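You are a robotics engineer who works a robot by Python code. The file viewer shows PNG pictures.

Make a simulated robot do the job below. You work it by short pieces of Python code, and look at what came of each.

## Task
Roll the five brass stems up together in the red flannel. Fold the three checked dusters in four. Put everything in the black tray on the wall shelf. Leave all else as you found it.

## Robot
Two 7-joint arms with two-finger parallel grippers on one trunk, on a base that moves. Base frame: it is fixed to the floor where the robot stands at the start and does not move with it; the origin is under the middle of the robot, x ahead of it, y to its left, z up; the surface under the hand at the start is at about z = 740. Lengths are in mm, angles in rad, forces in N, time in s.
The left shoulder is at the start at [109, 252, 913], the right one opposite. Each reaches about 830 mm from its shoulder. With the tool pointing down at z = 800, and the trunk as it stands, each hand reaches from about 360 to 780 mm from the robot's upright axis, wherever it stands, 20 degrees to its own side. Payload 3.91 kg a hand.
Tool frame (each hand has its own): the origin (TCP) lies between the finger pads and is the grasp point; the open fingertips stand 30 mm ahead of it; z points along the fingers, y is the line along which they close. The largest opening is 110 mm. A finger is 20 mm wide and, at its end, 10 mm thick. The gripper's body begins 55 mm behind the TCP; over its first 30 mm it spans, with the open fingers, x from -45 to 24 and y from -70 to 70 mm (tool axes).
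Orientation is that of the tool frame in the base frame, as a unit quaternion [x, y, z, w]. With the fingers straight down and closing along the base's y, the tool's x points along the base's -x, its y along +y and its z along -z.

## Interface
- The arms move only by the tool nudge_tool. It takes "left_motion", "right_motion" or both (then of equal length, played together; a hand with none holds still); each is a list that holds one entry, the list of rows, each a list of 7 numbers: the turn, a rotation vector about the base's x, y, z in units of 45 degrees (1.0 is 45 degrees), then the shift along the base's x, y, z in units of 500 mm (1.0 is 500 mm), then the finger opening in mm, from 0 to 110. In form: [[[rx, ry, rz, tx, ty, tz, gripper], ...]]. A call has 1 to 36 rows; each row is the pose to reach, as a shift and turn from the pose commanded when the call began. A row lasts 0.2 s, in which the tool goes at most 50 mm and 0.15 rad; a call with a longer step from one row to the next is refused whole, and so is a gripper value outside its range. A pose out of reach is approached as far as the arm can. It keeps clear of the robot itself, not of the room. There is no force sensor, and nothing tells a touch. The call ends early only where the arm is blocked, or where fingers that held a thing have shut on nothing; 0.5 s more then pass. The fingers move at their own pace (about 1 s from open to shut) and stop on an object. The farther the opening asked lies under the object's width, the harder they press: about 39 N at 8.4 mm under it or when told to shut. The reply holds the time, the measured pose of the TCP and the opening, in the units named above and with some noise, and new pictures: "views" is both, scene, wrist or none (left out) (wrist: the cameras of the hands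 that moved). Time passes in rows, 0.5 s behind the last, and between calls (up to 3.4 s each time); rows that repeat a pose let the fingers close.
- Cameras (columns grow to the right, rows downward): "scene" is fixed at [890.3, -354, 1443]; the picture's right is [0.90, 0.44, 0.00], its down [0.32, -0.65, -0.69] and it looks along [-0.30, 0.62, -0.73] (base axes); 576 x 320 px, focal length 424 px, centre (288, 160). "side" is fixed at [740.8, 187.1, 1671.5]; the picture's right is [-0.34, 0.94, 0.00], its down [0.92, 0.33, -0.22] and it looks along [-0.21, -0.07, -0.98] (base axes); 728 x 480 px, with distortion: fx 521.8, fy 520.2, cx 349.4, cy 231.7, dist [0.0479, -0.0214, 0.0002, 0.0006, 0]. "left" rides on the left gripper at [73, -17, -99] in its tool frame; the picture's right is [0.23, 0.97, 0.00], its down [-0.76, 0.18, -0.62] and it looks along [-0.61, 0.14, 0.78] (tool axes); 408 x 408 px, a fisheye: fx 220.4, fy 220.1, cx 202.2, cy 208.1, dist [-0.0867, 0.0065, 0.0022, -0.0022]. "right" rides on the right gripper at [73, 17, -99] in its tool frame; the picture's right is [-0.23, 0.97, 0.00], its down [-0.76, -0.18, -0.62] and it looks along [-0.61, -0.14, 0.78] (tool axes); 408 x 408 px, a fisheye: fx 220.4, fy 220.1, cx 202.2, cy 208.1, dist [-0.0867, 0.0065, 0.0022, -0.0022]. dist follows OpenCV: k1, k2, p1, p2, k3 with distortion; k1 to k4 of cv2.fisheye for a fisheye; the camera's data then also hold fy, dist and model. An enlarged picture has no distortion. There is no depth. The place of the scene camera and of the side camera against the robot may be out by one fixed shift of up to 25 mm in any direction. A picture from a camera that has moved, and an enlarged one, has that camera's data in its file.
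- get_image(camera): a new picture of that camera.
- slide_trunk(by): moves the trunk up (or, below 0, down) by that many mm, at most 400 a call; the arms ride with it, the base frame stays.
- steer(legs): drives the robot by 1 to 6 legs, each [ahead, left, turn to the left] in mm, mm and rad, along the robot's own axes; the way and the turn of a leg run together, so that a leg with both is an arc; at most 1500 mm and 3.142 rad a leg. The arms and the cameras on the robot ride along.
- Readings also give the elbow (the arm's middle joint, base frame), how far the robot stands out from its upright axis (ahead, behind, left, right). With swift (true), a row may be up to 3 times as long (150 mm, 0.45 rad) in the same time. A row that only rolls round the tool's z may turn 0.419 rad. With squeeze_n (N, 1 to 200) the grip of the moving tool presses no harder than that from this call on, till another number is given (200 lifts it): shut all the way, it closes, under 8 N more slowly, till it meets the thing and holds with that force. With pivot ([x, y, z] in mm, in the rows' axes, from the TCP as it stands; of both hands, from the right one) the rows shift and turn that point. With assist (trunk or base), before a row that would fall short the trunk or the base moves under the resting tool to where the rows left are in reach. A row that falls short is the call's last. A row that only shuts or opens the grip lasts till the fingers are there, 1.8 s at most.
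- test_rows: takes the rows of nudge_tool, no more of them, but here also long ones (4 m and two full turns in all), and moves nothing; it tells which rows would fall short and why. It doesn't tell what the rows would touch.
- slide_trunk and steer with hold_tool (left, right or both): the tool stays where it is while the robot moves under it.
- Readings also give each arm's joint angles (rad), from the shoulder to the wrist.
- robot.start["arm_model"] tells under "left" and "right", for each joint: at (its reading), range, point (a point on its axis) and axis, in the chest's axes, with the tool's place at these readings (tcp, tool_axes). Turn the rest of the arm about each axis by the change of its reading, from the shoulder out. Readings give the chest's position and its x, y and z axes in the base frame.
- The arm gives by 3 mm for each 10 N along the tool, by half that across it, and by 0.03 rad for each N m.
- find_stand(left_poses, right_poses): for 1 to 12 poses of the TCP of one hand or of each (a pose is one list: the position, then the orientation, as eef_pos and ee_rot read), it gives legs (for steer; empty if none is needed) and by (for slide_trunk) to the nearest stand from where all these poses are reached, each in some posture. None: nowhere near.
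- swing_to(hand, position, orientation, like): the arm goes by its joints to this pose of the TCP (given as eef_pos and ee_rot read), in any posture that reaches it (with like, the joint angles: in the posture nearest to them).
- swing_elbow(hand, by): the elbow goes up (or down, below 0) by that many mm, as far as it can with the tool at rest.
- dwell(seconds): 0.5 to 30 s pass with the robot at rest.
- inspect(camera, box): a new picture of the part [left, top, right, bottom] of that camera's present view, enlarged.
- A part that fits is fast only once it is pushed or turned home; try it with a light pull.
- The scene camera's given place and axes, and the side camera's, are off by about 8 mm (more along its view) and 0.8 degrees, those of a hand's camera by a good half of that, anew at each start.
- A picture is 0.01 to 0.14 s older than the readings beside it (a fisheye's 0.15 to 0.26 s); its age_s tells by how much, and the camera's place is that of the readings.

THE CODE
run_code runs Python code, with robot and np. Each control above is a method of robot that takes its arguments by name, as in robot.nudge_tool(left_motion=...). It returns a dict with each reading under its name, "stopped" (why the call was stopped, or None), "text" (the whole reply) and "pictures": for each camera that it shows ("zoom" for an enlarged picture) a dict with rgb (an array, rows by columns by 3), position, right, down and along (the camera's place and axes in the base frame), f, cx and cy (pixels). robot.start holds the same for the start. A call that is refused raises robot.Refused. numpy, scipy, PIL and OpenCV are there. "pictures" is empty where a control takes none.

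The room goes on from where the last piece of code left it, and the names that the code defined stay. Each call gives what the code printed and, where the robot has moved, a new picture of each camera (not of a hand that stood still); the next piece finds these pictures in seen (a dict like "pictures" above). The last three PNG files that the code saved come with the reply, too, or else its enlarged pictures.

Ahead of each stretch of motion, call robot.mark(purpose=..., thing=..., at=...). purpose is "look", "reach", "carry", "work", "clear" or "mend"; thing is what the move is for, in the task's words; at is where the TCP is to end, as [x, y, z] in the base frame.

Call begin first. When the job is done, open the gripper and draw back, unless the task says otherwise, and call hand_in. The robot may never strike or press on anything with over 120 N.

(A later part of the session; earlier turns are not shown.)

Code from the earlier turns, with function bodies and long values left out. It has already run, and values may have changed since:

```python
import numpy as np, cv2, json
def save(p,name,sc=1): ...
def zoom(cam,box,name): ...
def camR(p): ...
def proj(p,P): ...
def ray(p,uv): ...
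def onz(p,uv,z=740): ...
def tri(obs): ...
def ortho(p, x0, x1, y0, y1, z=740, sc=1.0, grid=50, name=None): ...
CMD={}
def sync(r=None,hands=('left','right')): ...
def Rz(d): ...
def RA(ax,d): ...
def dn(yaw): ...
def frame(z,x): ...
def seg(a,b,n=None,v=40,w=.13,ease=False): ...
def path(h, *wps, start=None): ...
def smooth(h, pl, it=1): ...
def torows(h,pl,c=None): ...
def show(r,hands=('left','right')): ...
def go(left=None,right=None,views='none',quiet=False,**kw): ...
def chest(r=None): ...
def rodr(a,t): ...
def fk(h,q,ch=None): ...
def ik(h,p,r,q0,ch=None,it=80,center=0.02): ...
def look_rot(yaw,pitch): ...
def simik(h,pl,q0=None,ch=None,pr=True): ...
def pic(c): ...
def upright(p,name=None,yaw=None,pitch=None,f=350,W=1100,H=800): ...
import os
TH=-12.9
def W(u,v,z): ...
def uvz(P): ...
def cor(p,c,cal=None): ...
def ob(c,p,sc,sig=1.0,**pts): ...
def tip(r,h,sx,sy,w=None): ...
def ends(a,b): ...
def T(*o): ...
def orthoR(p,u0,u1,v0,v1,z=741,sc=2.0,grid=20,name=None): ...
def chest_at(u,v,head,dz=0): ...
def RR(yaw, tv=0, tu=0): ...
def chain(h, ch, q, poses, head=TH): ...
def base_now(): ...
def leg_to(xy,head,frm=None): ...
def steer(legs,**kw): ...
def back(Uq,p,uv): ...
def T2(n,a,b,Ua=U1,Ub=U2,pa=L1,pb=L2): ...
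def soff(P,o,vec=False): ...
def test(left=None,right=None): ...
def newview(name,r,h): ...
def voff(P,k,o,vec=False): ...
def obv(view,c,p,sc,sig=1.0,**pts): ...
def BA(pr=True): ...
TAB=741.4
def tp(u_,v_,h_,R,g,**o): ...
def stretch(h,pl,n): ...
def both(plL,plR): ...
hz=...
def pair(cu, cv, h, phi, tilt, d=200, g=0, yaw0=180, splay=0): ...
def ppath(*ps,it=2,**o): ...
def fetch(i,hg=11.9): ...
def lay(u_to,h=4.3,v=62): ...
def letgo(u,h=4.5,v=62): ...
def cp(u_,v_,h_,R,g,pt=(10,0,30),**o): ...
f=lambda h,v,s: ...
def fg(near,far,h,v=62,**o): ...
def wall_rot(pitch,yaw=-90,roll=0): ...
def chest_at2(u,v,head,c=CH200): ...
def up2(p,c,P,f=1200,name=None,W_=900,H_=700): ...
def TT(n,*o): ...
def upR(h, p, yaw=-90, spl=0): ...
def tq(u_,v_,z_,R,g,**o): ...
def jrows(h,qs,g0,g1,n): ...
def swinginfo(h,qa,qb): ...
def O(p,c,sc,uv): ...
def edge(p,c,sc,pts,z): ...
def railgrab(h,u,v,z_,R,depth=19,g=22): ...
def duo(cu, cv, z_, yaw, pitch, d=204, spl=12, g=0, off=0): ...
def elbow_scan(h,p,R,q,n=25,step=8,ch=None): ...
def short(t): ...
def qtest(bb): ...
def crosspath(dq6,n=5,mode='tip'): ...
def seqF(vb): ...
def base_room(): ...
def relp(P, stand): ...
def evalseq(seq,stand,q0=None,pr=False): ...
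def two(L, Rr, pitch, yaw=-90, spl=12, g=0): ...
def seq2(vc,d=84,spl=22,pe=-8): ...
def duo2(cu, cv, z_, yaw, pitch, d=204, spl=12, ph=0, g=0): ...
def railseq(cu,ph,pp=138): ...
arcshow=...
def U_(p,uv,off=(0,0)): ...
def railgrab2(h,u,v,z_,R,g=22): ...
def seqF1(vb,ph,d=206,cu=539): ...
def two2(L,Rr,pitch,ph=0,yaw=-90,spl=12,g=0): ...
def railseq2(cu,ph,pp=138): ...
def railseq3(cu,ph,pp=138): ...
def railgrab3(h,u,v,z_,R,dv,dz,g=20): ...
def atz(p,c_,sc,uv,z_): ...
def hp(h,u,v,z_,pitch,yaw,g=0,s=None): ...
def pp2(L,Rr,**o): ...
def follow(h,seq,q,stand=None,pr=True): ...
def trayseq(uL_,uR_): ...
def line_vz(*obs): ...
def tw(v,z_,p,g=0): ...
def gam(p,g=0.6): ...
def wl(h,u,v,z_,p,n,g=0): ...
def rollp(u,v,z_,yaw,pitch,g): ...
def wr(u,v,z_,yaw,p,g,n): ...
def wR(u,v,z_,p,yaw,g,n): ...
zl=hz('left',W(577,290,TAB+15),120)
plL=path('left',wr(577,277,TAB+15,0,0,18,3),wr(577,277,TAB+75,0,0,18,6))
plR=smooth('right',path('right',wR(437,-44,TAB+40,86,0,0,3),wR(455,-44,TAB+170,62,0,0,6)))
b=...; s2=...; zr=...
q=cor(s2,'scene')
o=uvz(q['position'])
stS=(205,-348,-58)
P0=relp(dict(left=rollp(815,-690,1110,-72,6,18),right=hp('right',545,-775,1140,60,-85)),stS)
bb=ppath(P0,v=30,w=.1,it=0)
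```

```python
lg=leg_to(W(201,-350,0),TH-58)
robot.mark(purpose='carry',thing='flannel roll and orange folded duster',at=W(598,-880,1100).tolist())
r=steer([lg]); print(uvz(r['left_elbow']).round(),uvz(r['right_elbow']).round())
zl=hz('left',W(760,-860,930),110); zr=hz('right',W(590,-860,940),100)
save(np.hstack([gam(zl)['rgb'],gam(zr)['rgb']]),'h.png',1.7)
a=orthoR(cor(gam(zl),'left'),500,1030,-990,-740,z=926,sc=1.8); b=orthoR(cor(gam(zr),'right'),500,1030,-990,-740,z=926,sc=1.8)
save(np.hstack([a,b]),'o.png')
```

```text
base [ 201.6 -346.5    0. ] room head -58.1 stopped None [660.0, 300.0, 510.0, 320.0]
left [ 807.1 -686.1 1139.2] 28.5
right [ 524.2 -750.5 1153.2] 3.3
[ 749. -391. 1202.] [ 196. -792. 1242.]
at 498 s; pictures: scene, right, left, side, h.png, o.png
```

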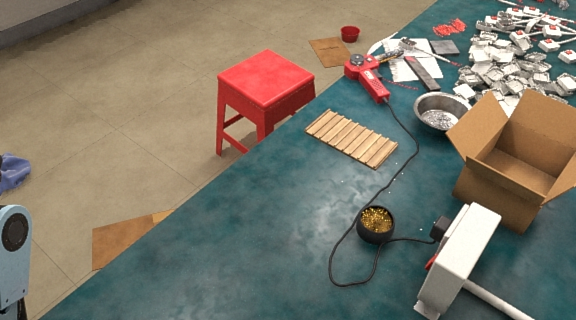

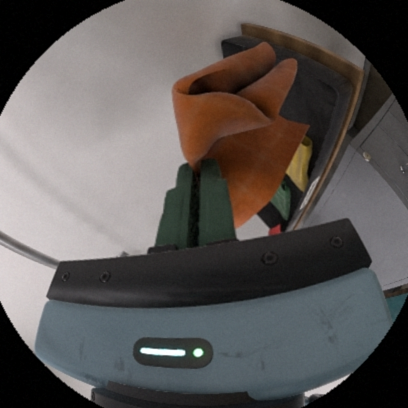

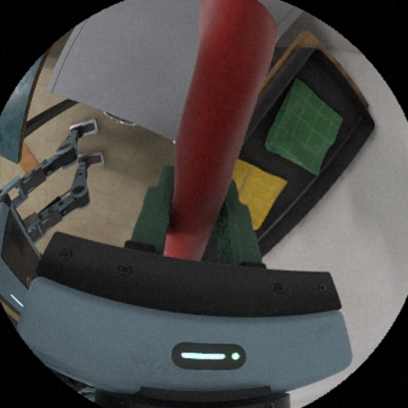

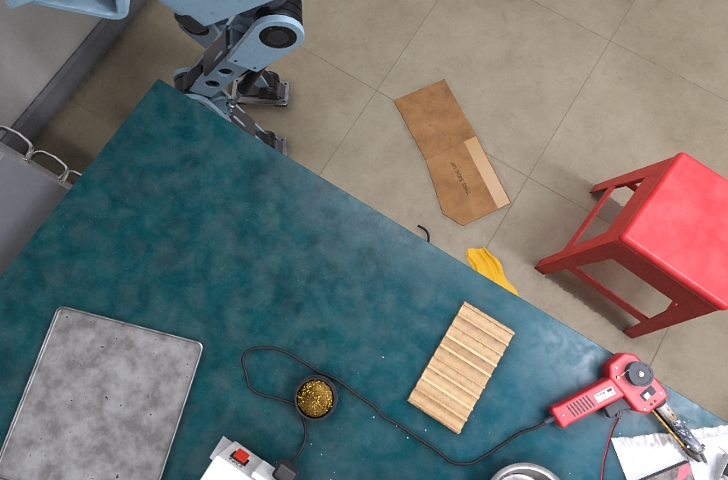

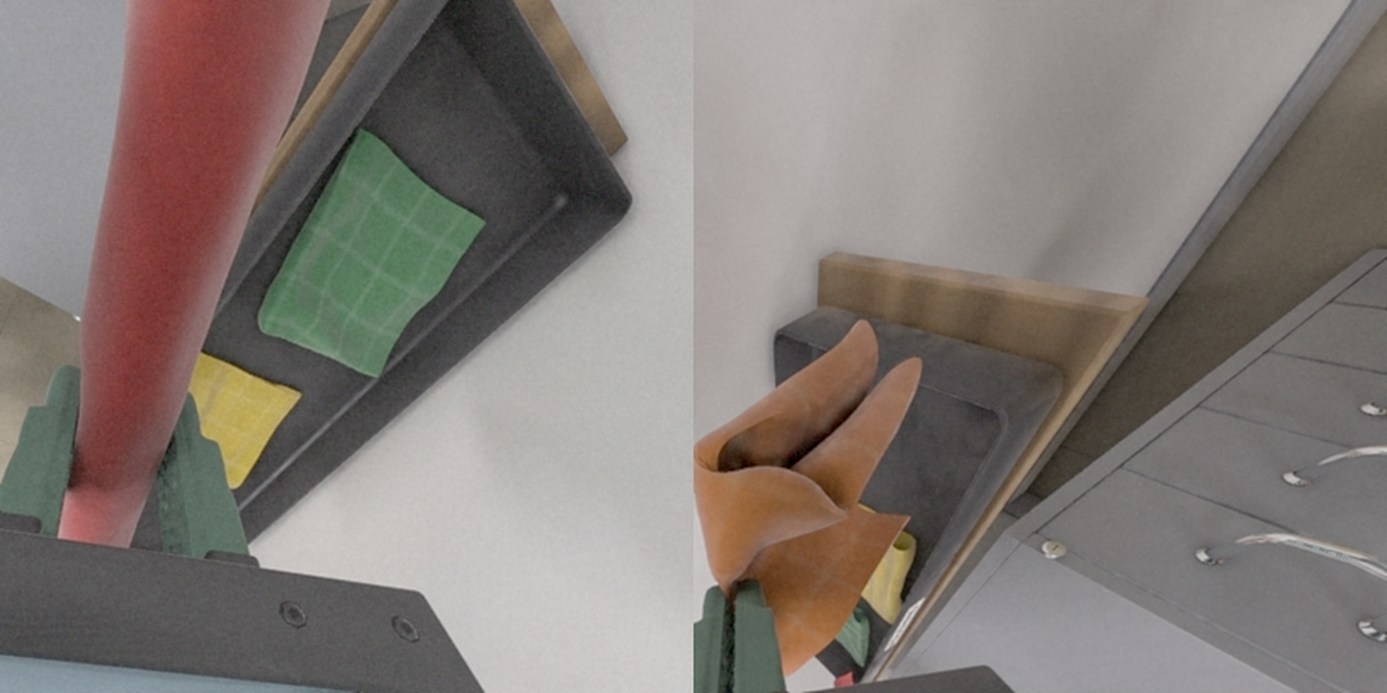

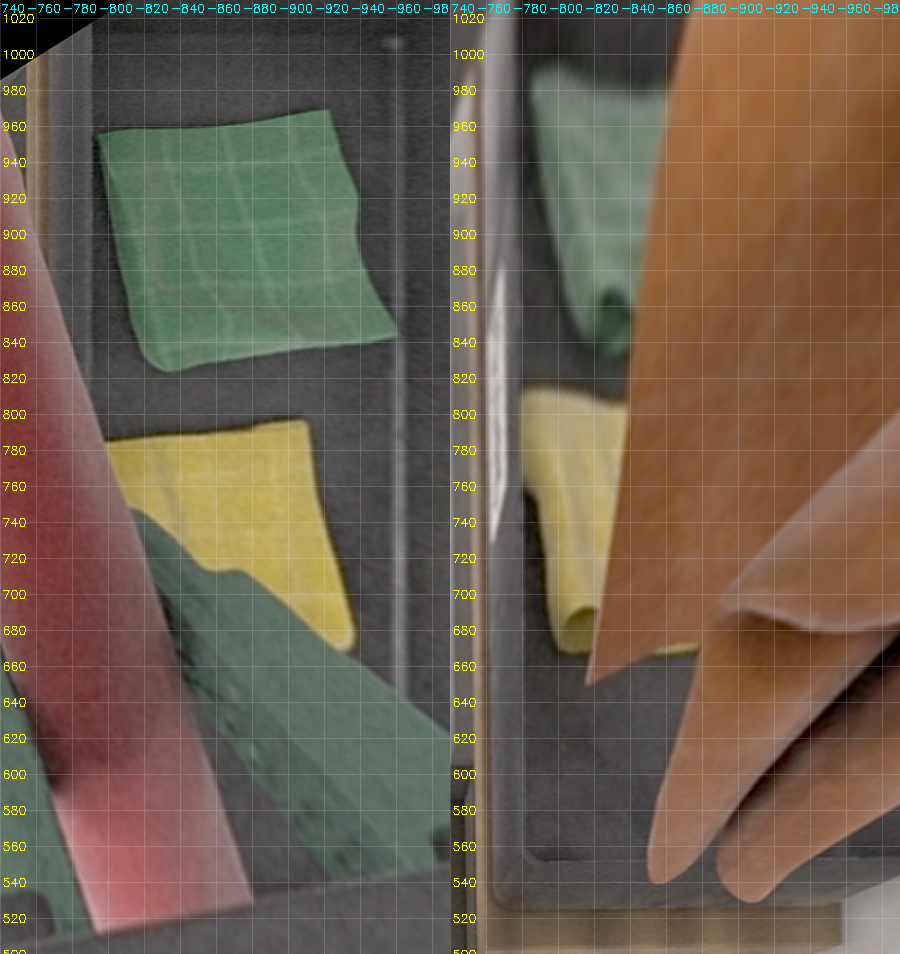

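```python
pl_=pic('left'); pr_=pic('right')
save(gam(pl_),'a.png',2); save(gam(pr_),'b.png',2)
save(pic('scene'),'c.png',2)
for h in ('left','right'):
    p,R,g=CMD[h]; print(h,uvz(p+R.apply([0,0,30])).round(),g)
print(base_room())
```

```text
left [ 808. -689. 1109.] 18.0
right [ 537. -774. 1139.] 0.0
(np.float64(201.55420263716667), np.float64(-346.54949631949535), np.float64(-58.089470816709))
at 498 s; pictures: a.png, b.png, c.png
```

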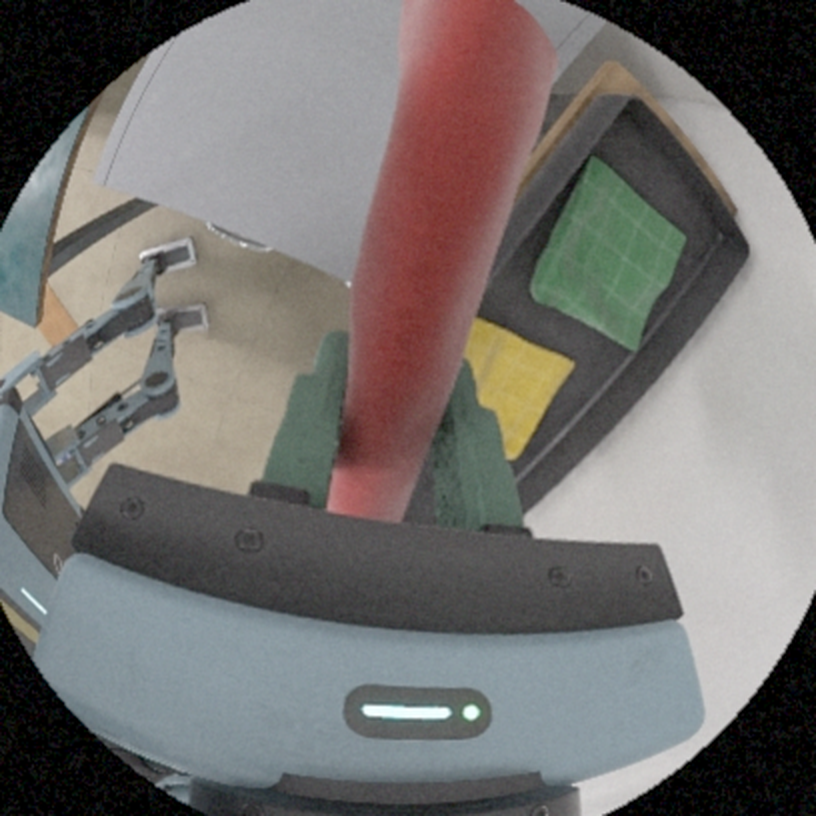

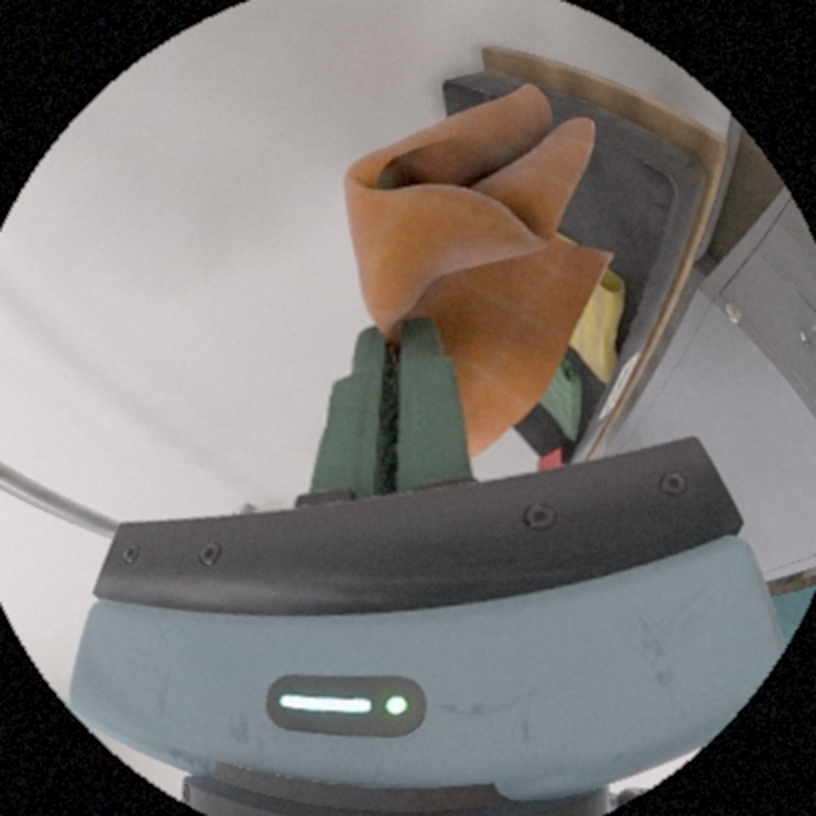

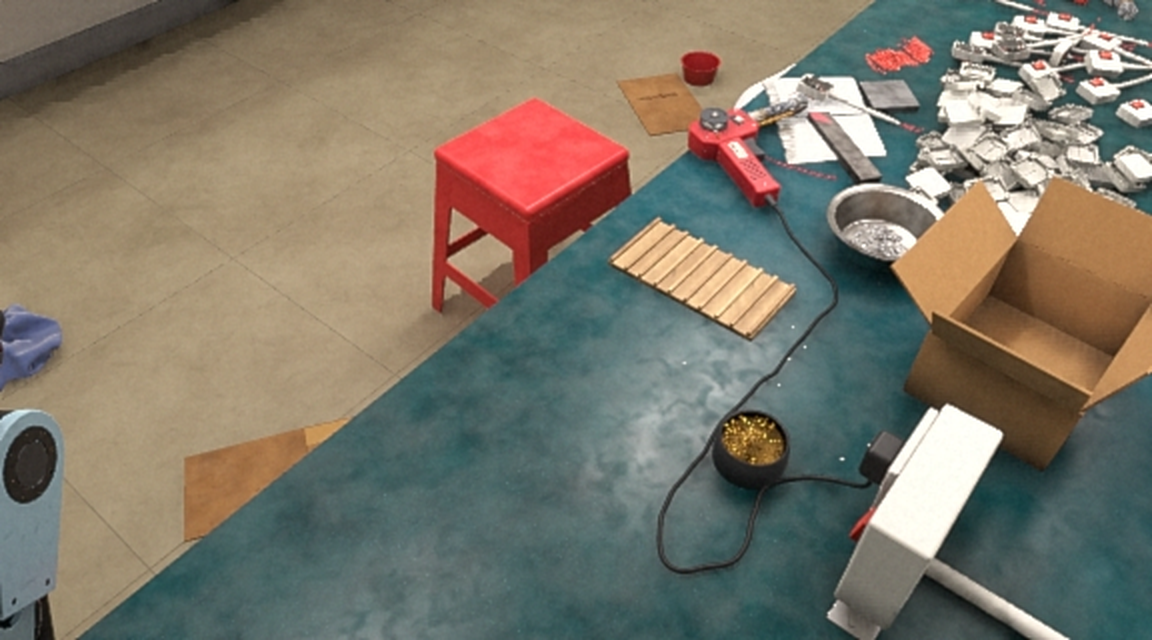

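```python
q=cor(pr_,'right')
p,R,g=CMD['right']; tip=p+R.apply([0,0,30])
print('cam',uvz(q['position']).round(),'tip',uvz(tip).round())
import inspect as _i
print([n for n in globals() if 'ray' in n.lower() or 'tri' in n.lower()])
def rayof(q,px):
    # fisheye ray
    K=np.array([[q['f'],0,q['cx']],[0,q.get('fy',q['f']),q['cy']],[0,0,1.]])
    xy=cv2.fisheye.undistortPoints(np.array([[px]],float),K,np.array(q['dist'],float))[0,0]
    d=xy[0]*np.array(q['right'])+xy[1]*np.array(q['down'])+np.array(q['along']); return d/np.linalg.norm(d)
c=uvz(q['position'])
for nm,px,us in [('foldR',(175,90),(470,480,490)),('outerEnd',(268,43),(470,480,490)),('second',(295,60),(470,480,490)),('third',(275,120),(480,500,520)),('far',(306,128),(520,560,600))]:
    d=uvz(rayof(q,px)); print(nm,d.round(2),[(c+d*(u-c[0])/d[0]).round().tolist() for u in us])
pl=smooth('right',path('right',wR(580,-845,1128,66,-88,0,4),wl('right',598,-905,1100,70,3),wl('right',598,-924,1048,70,3)),2)
qtest(dict(right=pl))
```

```text
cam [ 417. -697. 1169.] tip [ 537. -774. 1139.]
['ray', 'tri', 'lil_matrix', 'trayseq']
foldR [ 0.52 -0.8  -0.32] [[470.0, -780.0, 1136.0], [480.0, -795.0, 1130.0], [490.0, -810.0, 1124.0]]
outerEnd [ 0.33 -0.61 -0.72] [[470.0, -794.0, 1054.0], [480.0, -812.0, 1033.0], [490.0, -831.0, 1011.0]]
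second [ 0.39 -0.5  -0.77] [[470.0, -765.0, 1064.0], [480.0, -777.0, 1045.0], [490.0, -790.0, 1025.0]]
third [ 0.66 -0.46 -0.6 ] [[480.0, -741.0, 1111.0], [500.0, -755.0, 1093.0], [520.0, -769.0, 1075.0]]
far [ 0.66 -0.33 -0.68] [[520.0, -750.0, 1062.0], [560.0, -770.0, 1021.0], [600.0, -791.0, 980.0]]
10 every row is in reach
at 498 s; pictures: scene, side
```

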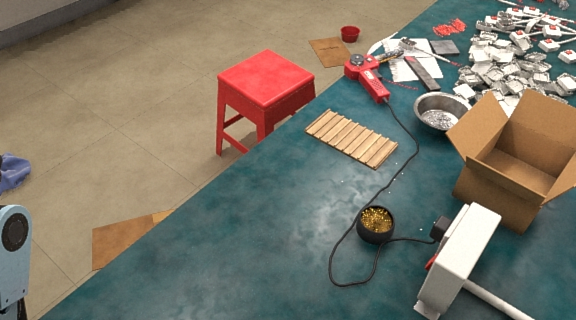

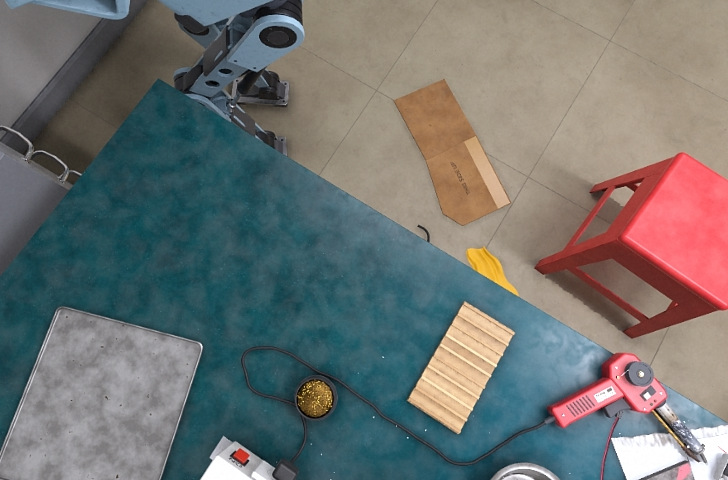

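```python
pl=smooth('right',path('right',wR(585,-845,1126,66,-88,0,4),wl('right',604,-897,1095,70,3),wl('right',604,-914,1044,70,3)),2)
robot.mark(purpose='carry',thing='orange checked duster',at=[float(x) for x in pl[-1][0]])
r=go(right=pl)
pr2=pic('right'); pl2=pic('left')
save(gam(pr2),'a.png',2); save(gam(pl2),'b.png',2)
up2(gam(pr2),'right',W(600,-900,970),f=900,name='c.png');
print(uvz(r['right_elbow']) if 'right_elbow' in r else list(r))
```

```text
right [ 378.7 -998.4 1053. ] err [-0.9 -0.6 -0.5] 0.001 grip 3.3 q [2.29, -0.016, -1.829, 1.395, 0.564, -1.443, 0.319]
t 500.7 stopped None chest [136.2, -431.4, 1118.9]
[ 226.88562854 -797.57766491 1171.        ]
at 501 s; pictures: scene, right, side, a.png, b.png, c.png
```

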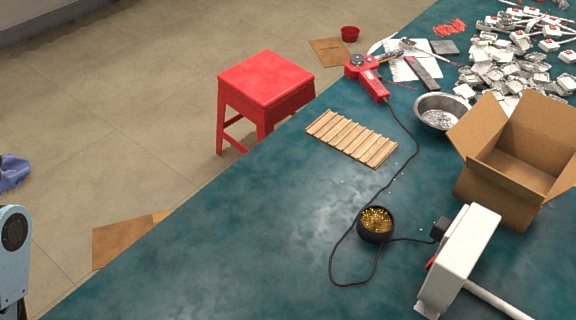

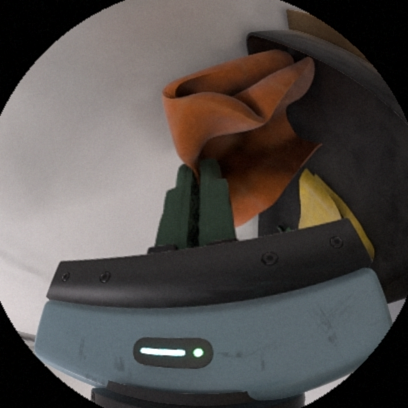

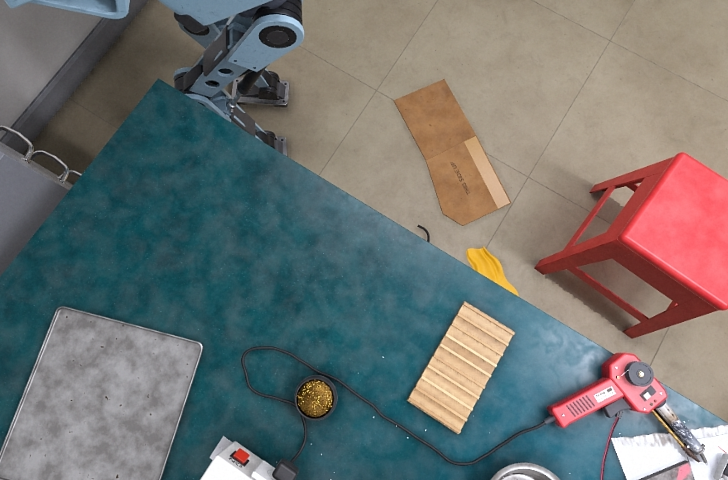

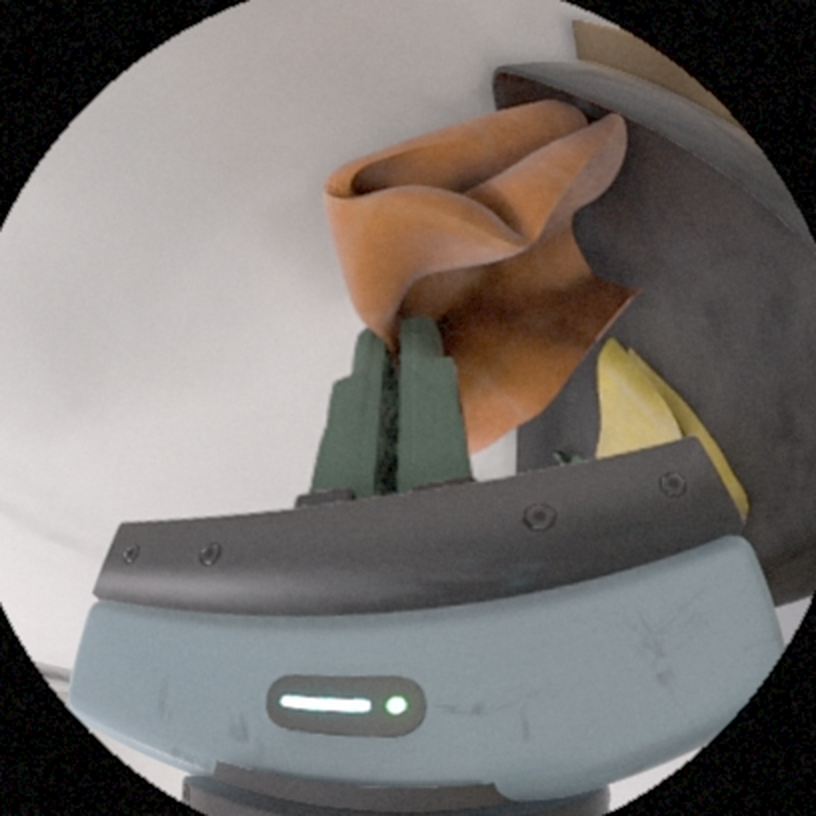

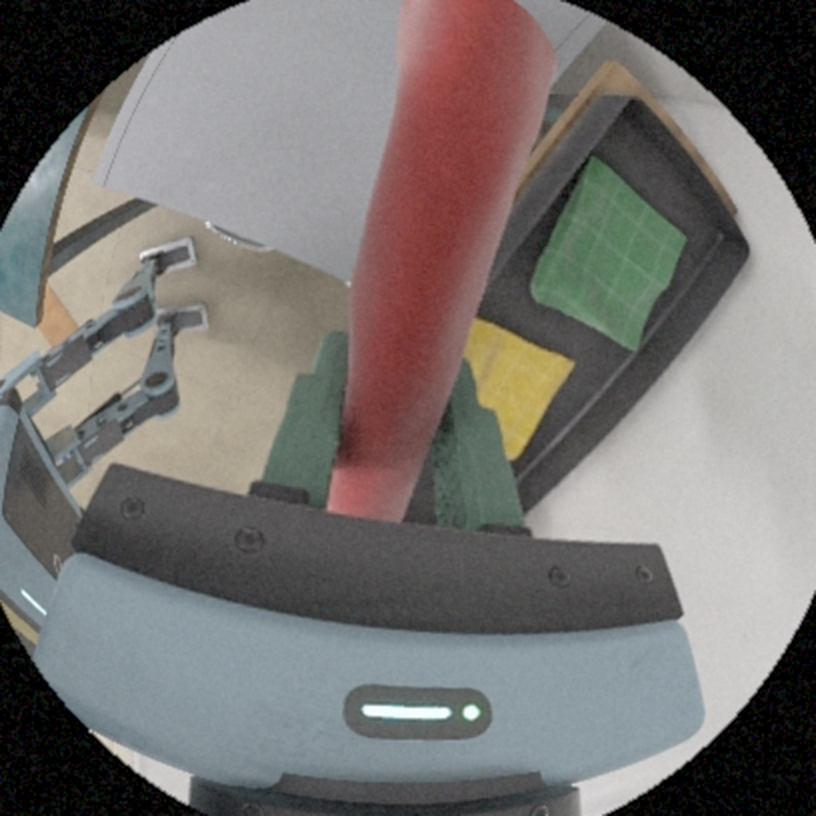

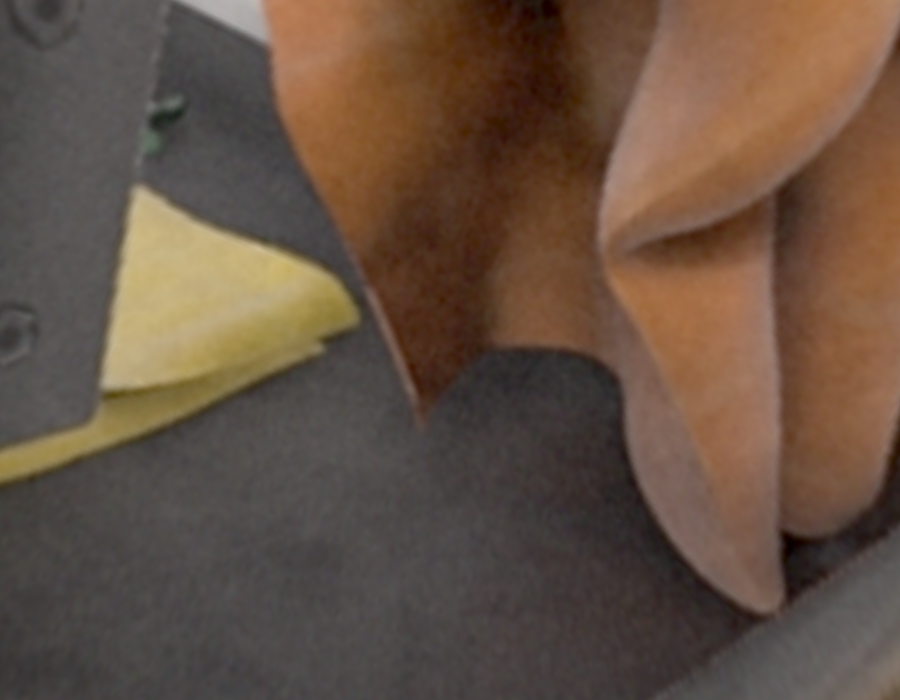

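```python
q=cor(pr2,'right'); c=uvz(q['position']); print(c.round())
for nm,px in [('outerEnd',(289,58)),('second',(310,58)),('second low',(312,75)),('mid',(287,112)),('far',(318,146)),('third',(263,122)),('fold',(165,95))]:
    d=uvz(rayof(q,px)); print(nm,d.round(2),[(c+d*(z_-c[2])/d[2]).round().tolist() for z_ in (920,935,950,1000,1040)])
a=zoom('right',[150,20,350,220],'tmp.png'); save(gam(a),'a.png',1); os.remove('tmp.png')
```

```text
[ 490. -825. 1057.]
outerEnd [ 0.35 -0.68 -0.65] [[564.0, -968.0, 920.0], [556.0, -953.0, 935.0], [548.0, -937.0, 950.0], [521.0, -885.0, 1000.0], [499.0, -843.0, 1040.0]]
second [ 0.33 -0.61 -0.72] [[553.0, -942.0, 920.0], [546.0, -929.0, 935.0], [539.0, -916.0, 950.0], [516.0, -874.0, 1000.0], [498.0, -840.0, 1040.0]]
second low [ 0.41 -0.58 -0.7 ] [[569.0, -939.0, 920.0], [561.0, -927.0, 935.0], [552.0, -914.0, 950.0], [523.0, -873.0, 1000.0], [500.0, -840.0, 1040.0]]
mid [ 0.58 -0.59 -0.56] [[634.0, -971.0, 920.0], [618.0, -955.0, 935.0], [603.0, -939.0, 950.0], [550.0, -886.0, 1000.0], [508.0, -844.0, 1040.0]]
far [ 0.68 -0.42 -0.61] [[643.0, -920.0, 920.0], [626.0, -909.0, 935.0], [610.0, -899.0, 950.0], [554.0, -865.0, 1000.0], [509.0, -837.0, 1040.0]]
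third [ 0.63 -0.63 -0.45] [[683.0, -1019.0, 920.0], [662.0, -998.0, 935.0], [641.0, -977.0, 950.0], [571.0, -906.0, 1000.0], [514.0, -850.0, 1040.0]]
fold [ 0.46 -0.88 -0.12] [[1030.0, -1871.0, 920.0], [971.0, -1757.0, 935.0], [912.0, -1642.0, 950.0], [715.0, -1262.0, 1000.0], [558.0, -957.0, 1040.0]]
at 502 s; pictures: a.png
```

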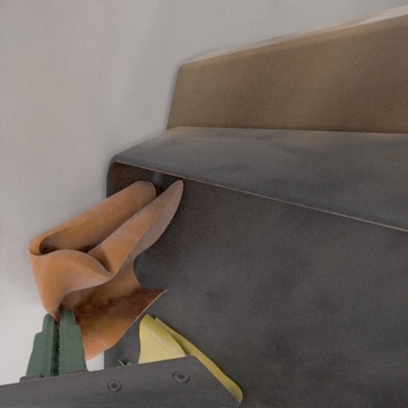

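```python
pl=smooth('right',path('right',wl('right',604,-908,1035,67,1),wl('right',604,-884,1025,57,2),wl('right',604,-859,1007,46,2),wl('right',604,-846,992,40,2)),1)
robot.mark(purpose='carry',thing='orange checked duster',at=[float(x) for x in pl[-1][0]])
r=go(right=pl)
pr2=pic('right')
save(gam(pr2),'a.png',2)
up2(gam(pr2),'right',W(600,-890,945),f=700,name='c.png');
```

```text
right [ 392.2 -940.1 1013.5] err [-0.7 -0.5  0.2] 0.004 grip 3.3 q [2.204, 0.003, -1.602, 1.403, 0.922, -1.436, 0.298]
t 503.8 stopped None chest [136.6, -431.6, 1117.2]
at 504 s; pictures: scene, right, side, a.png, c.png
```

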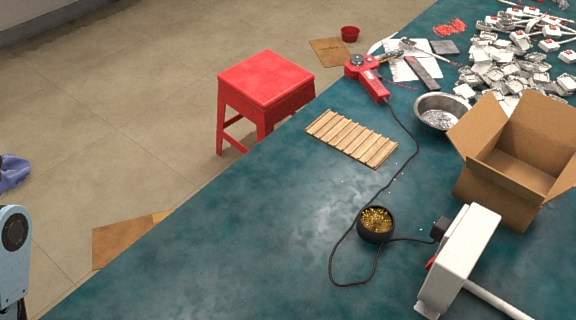

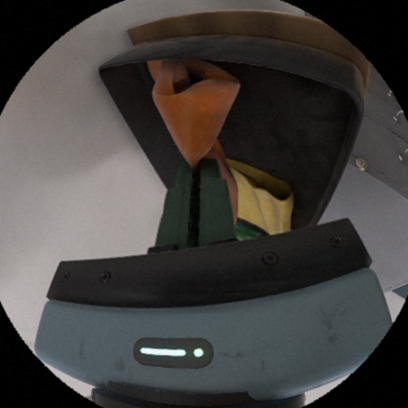

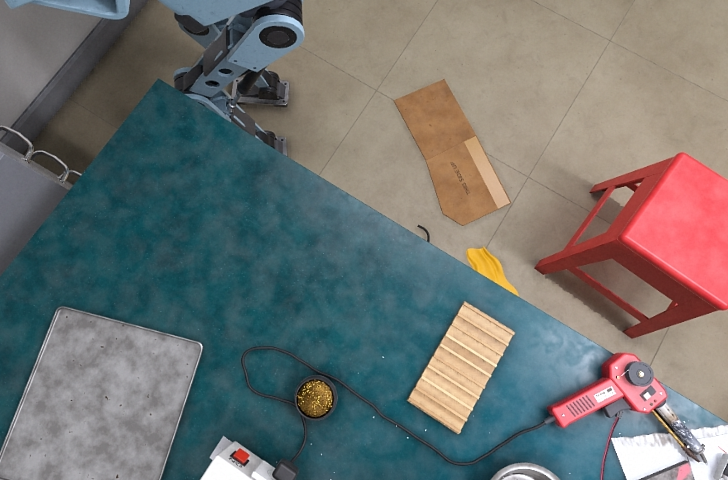

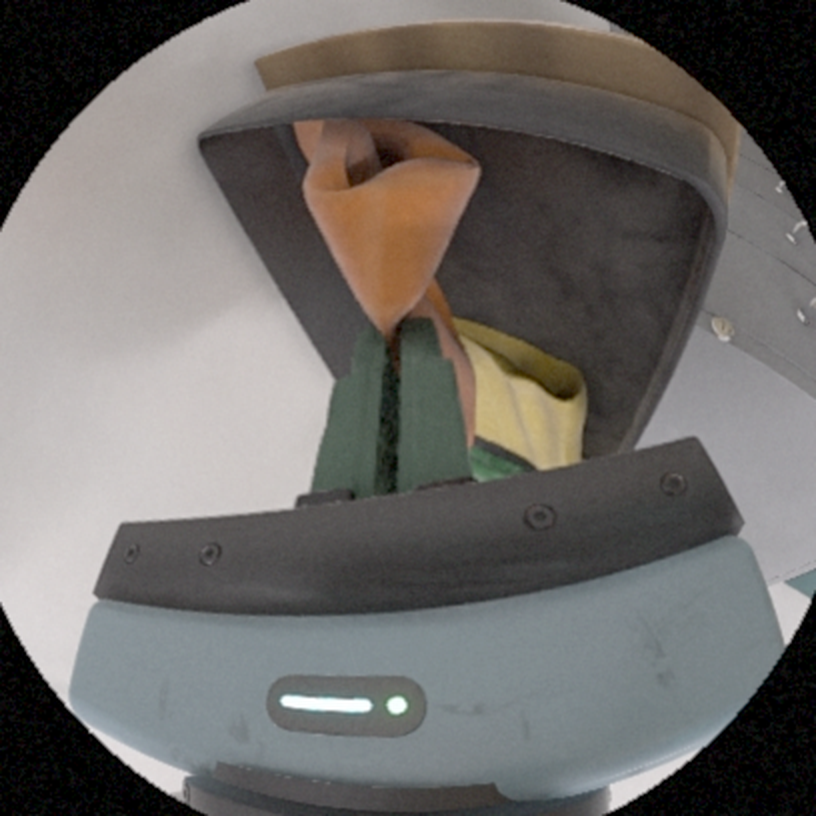

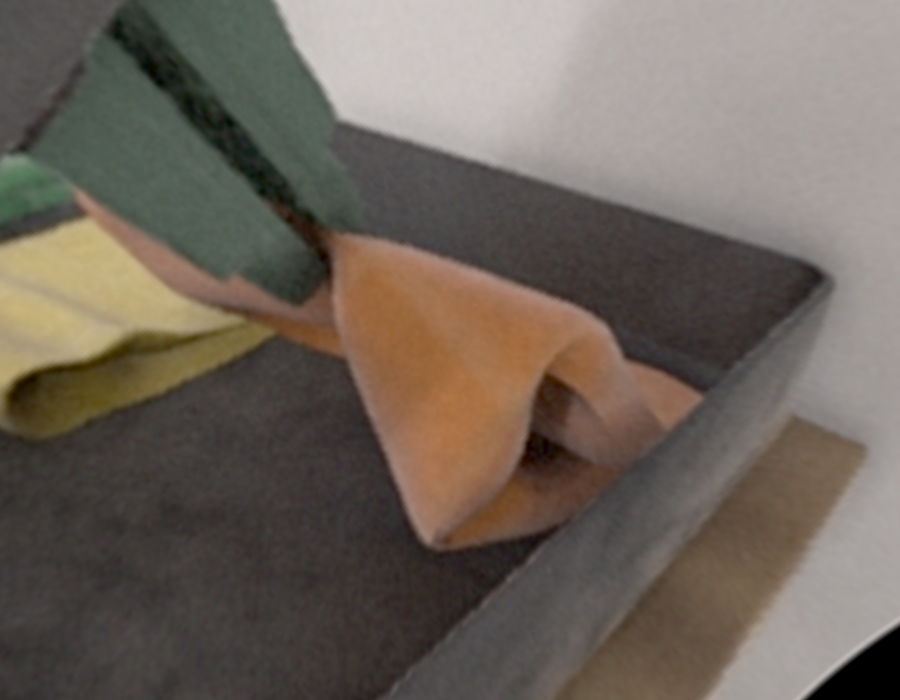

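```python
pl=smooth('right',path('right',wl('right',605,-827,967,31,2),wl('right',606,-815,941,17,3)),1)
robot.mark(purpose='carry',thing='orange checked duster',at=[float(x) for x in pl[-1][0]])
r=go(right=pl)
pr2=pic('right'); pl2=pic('left')
save(gam(pr2),'a.png',2); save(gam(pl2),'b.png',2)
up2(gam(pr2),'right',W(600,-860,935),f=600,name='c.png');
```

```text
right [ 398.7 -920.5  968.9] err [-0.9 -1.2  1.3] 0.005 grip 3.3 q [2.063, 0.023, -1.452, 1.307, 1.15, -1.375, 0.225]
t 505.5 stopped None chest [136.4, -431.6, 1117.3]
at 506 s; pictures: scene, right, side, a.png, b.png, c.png
```

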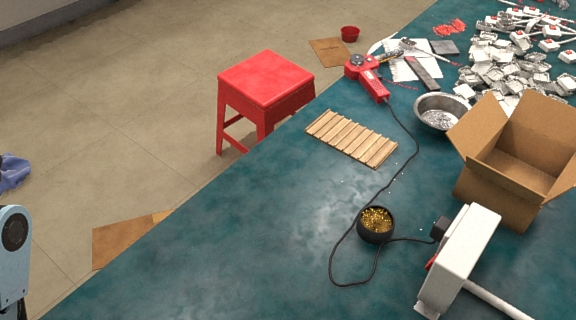

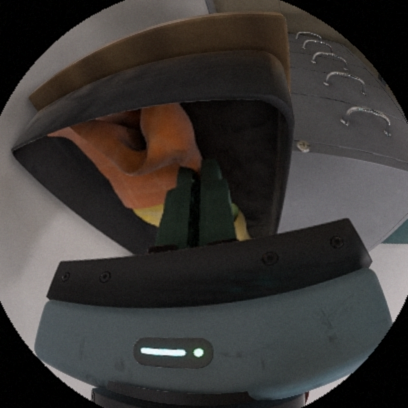

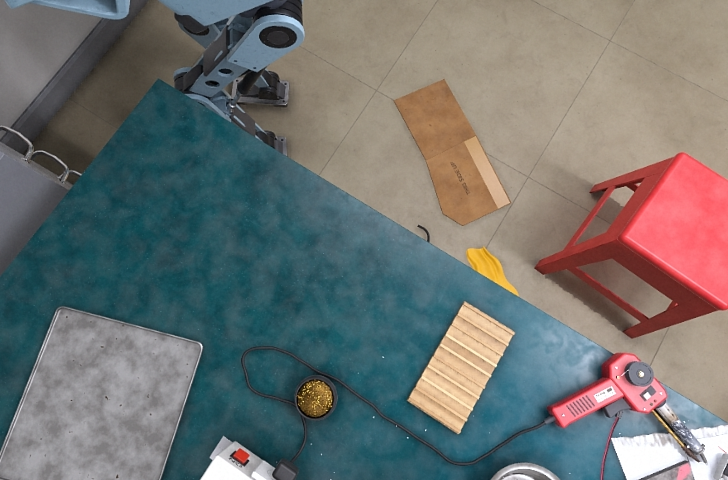

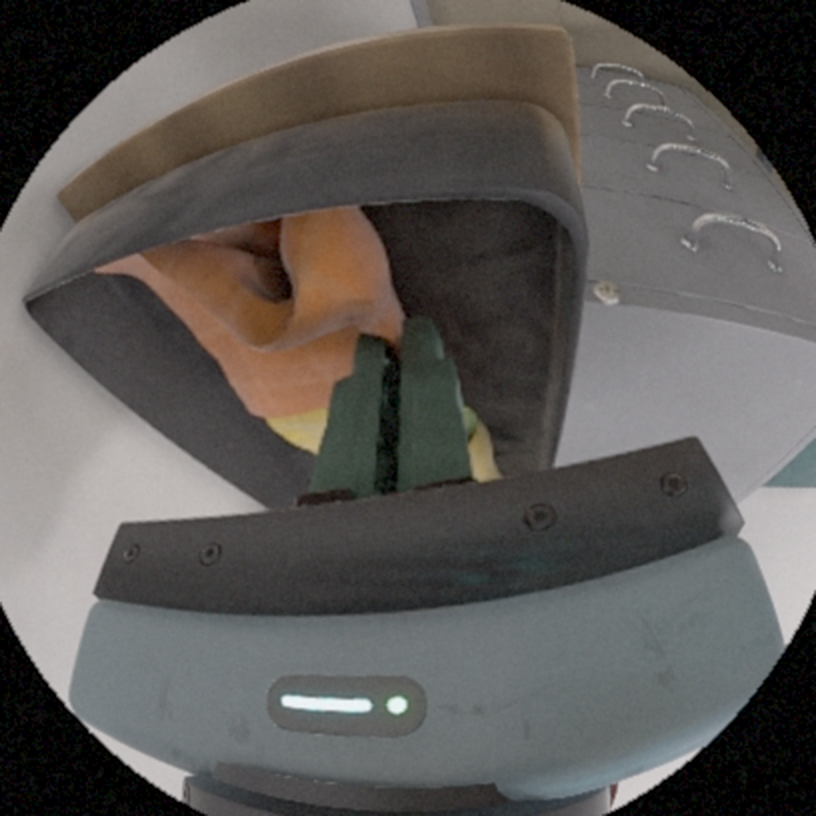

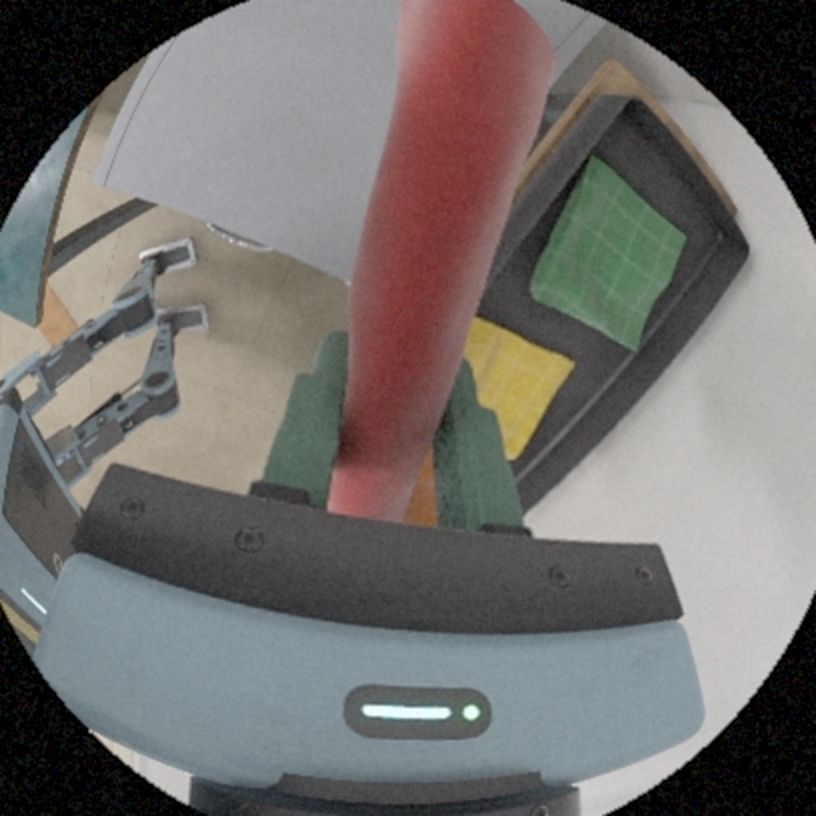

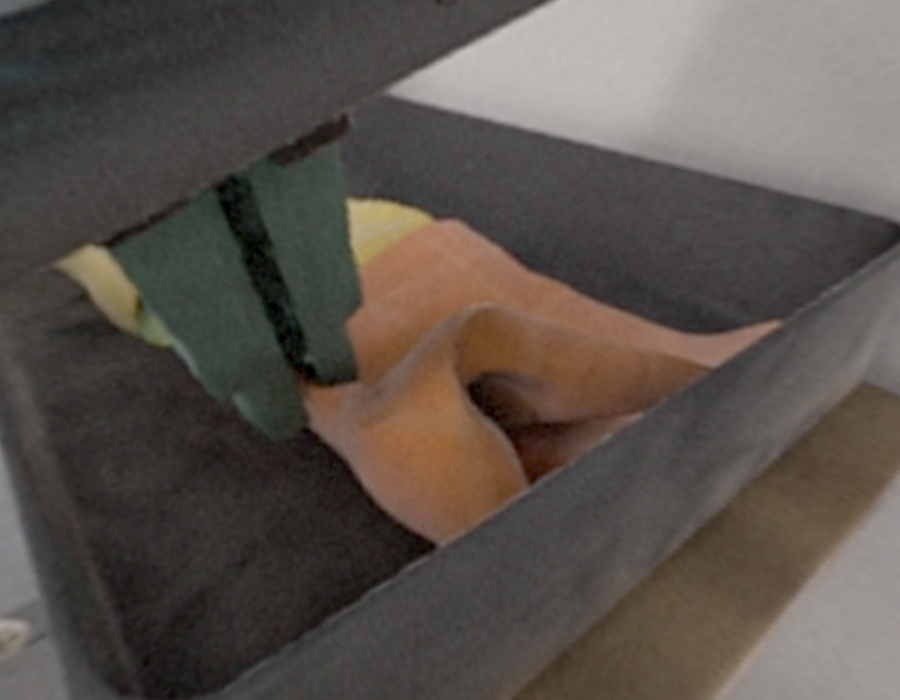

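```python
q=cor(pr2,'right'); c=uvz(q['position']); print(c.round())
for nm,px in [('frontrim',(291,150)),('frontrim2',(281,225)),('frontfloor',(276,150)),('foldR',(181,104)),('ridge',(130,173)),('nearback',(50,135)),('farback',(128,207)),('backmid',(95,165))]:
    d=uvz(rayof(q,px)); print(nm,[(c+d*(z_-c[2])/d[2]).round().tolist() for z_ in (920,930,945,966)])
```

```text
[ 492. -773. 1023.]
frontrim [[599.0, -757.0, 920.0], [588.0, -758.0, 930.0], [573.0, -761.0, 945.0], [551.0, -764.0, 966.0]]
frontrim2 [[721.0, -753.0, 920.0], [698.0, -754.0, 930.0], [665.0, -757.0, 945.0], [618.0, -762.0, 966.0]]
frontfloor [[600.0, -767.0, 920.0], [590.0, -768.0, 930.0], [574.0, -769.0, 945.0], [552.0, -770.0, 966.0]]
foldR [[561.0, -823.0, 920.0], [554.0, -818.0, 930.0], [544.0, -811.0, 945.0], [530.0, -801.0, 966.0]]
ridge [[633.0, -900.0, 920.0], [620.0, -887.0, 930.0], [599.0, -869.0, 945.0], [570.0, -843.0, 966.0]]
nearback [[563.0, -970.0, 920.0], [556.0, -951.0, 930.0], [545.0, -922.0, 945.0], [531.0, -882.0, 966.0]]
farback [[711.0, -948.0, 920.0], [690.0, -931.0, 930.0], [658.0, -905.0, 945.0], [613.0, -870.0, 966.0]]
backmid [[618.0, -939.0, 920.0], [606.0, -922.0, 930.0], [588.0, -898.0, 945.0], [562.0, -864.0, 966.0]]
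at 506 s; pictures: none, as the robot has not moved
```

```python
pl=path('right',wl('right',604,-805,937,14,2))
robot.mark(purpose='carry',thing='orange checked duster',at=[float(x) for x in pl[-1][0]])
go(right=pl,quiet=True)
pl=path('right',wl('right',604,-805,937,14,2,26))+smooth('right',path('right',wl('right',602,-801,958,14,2,26),wl('right',596,-796,1000,20,2,26),wl('right',585,-796,1050,28,2,26),start=list(hp('right',604,-805,937,14,-90,26))),0)
robot.mark(purpose='clear',thing='orange checked duster',at=[float(x) for x in pl[-1][0]])
r=go(right=pl)
pr2=pic('right')
save(gam(pr2),'a.png',2)
up2(gam(pr2),'right',W(600,-870,930),f=800,name='c.png');
orthoR(cor(gam(pr2),'right'),500,820,-1000,-740,z=928,sc=2.5,name='b.png');
```

```text
right [ 384.  -891.5 1074.5] err [-0.5 -0.2 -0.1] 0.004 grip 25.5 q [2.279, 0.024, -1.436, 1.454, 1.166, -1.55, 0.302]
t 509.2 stopped None chest [136.6, -432.0, 1116.6]
at 510 s; pictures: scene, right, side, a.png, c.png, b.png
```

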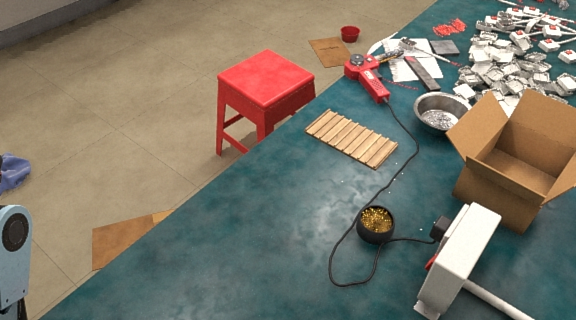

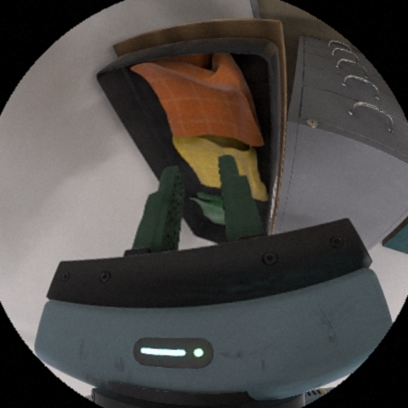

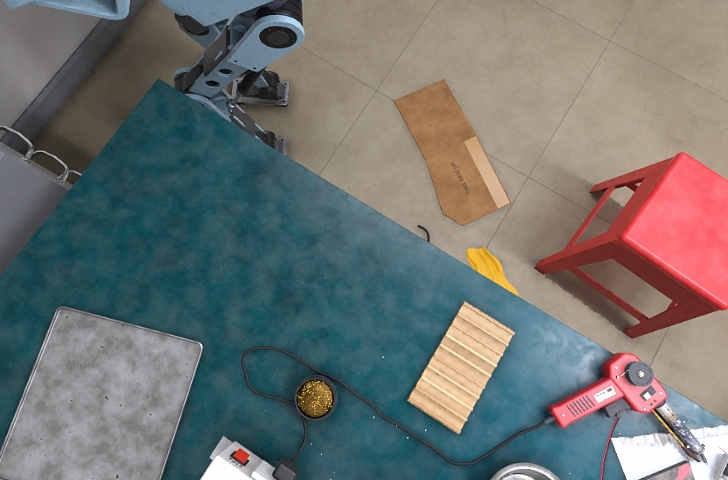

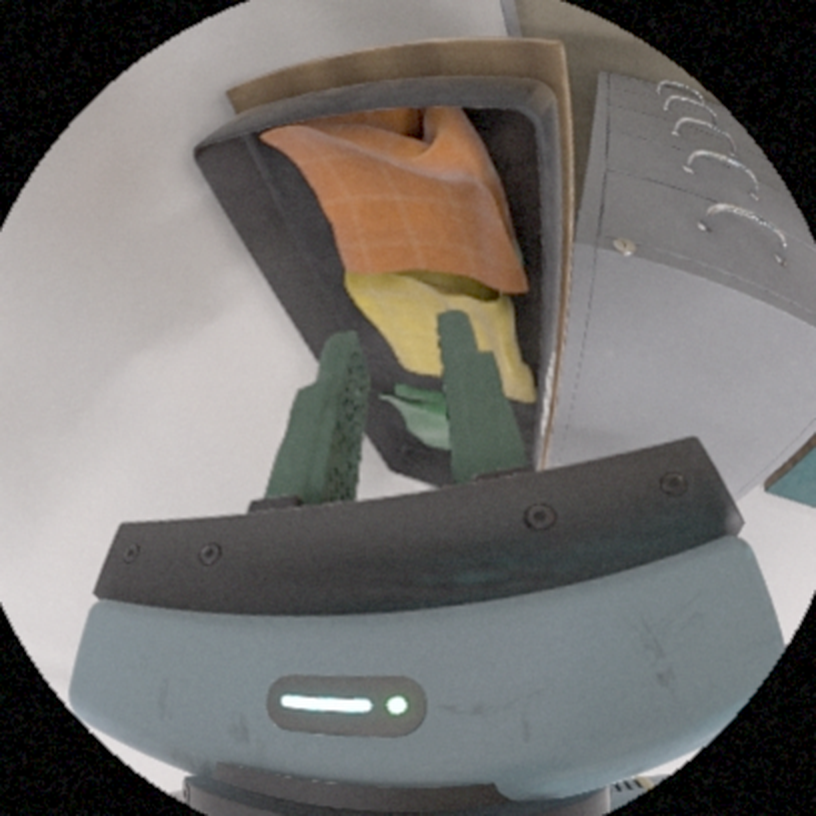

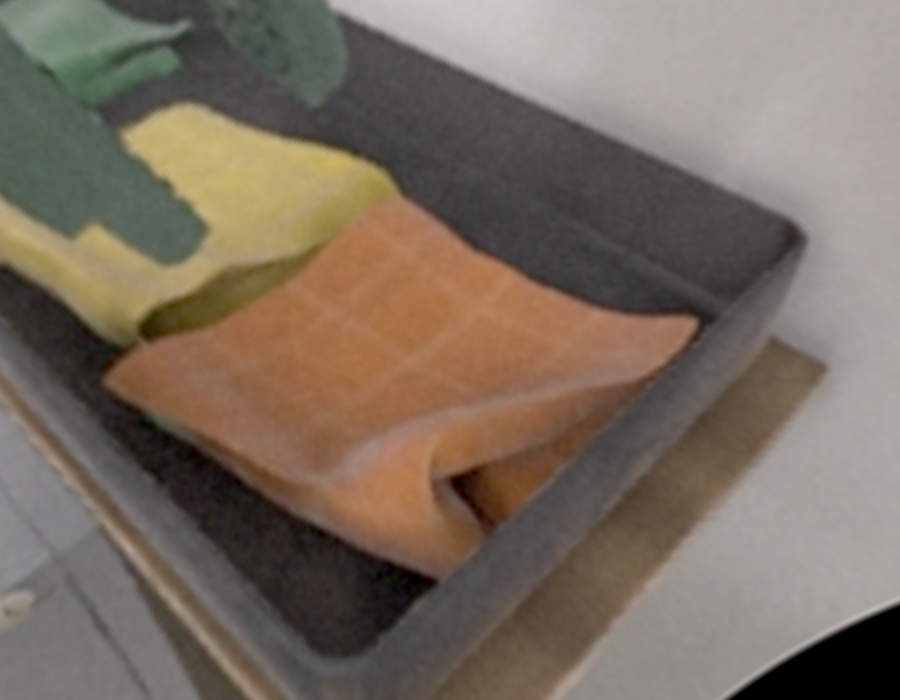

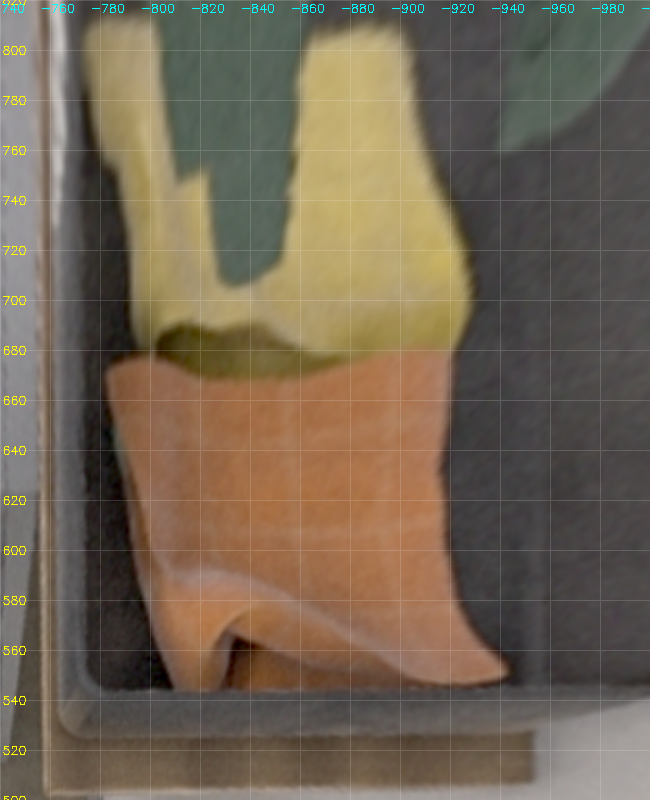

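```python
prA=pr2
a=zoom('right',[120,30,280,190],'tmp.png'); os.remove('tmp.png'); zA=a
save(gam(a),'a.png',2)
q=cor(pr2,'right'); c=uvz(q['position']); print(c.round())
for nm,px in [('mouth top',(211,68)),('ridge',(214,76)),('corner',(131,66)),('foldR',(231,55)),('foldL',(264,146)),('farback',(173,135))]:
    d=uvz(rayof(q,px)); print(nm,[(c+d*(z_-c[2])/d[2]).round().tolist() for z_ in (920,930,945,960)])
```

```text
[ 471. -739. 1121.]
mouth top [[567.0, -837.0, 920.0], [562.0, -832.0, 930.0], [555.0, -825.0, 945.0], [548.0, -818.0, 960.0]]
ridge [[578.0, -836.0, 920.0], [573.0, -831.0, 930.0], [565.0, -824.0, 945.0], [557.0, -817.0, 960.0]]
corner [[551.0, -947.0, 920.0], [547.0, -937.0, 930.0], [541.0, -921.0, 945.0], [535.0, -906.0, 960.0]]
foldR [[550.0, -812.0, 920.0], [546.0, -808.0, 930.0], [540.0, -803.0, 945.0], [534.0, -797.0, 960.0]]
foldL [[682.0, -784.0, 920.0], [671.0, -781.0, 930.0], [655.0, -778.0, 945.0], [640.0, -775.0, 960.0]]
farback [[688.0, -927.0, 920.0], [677.0, -918.0, 930.0], [661.0, -904.0, 945.0], [645.0, -890.0, 960.0]]
at 510 s; pictures: a.png
```

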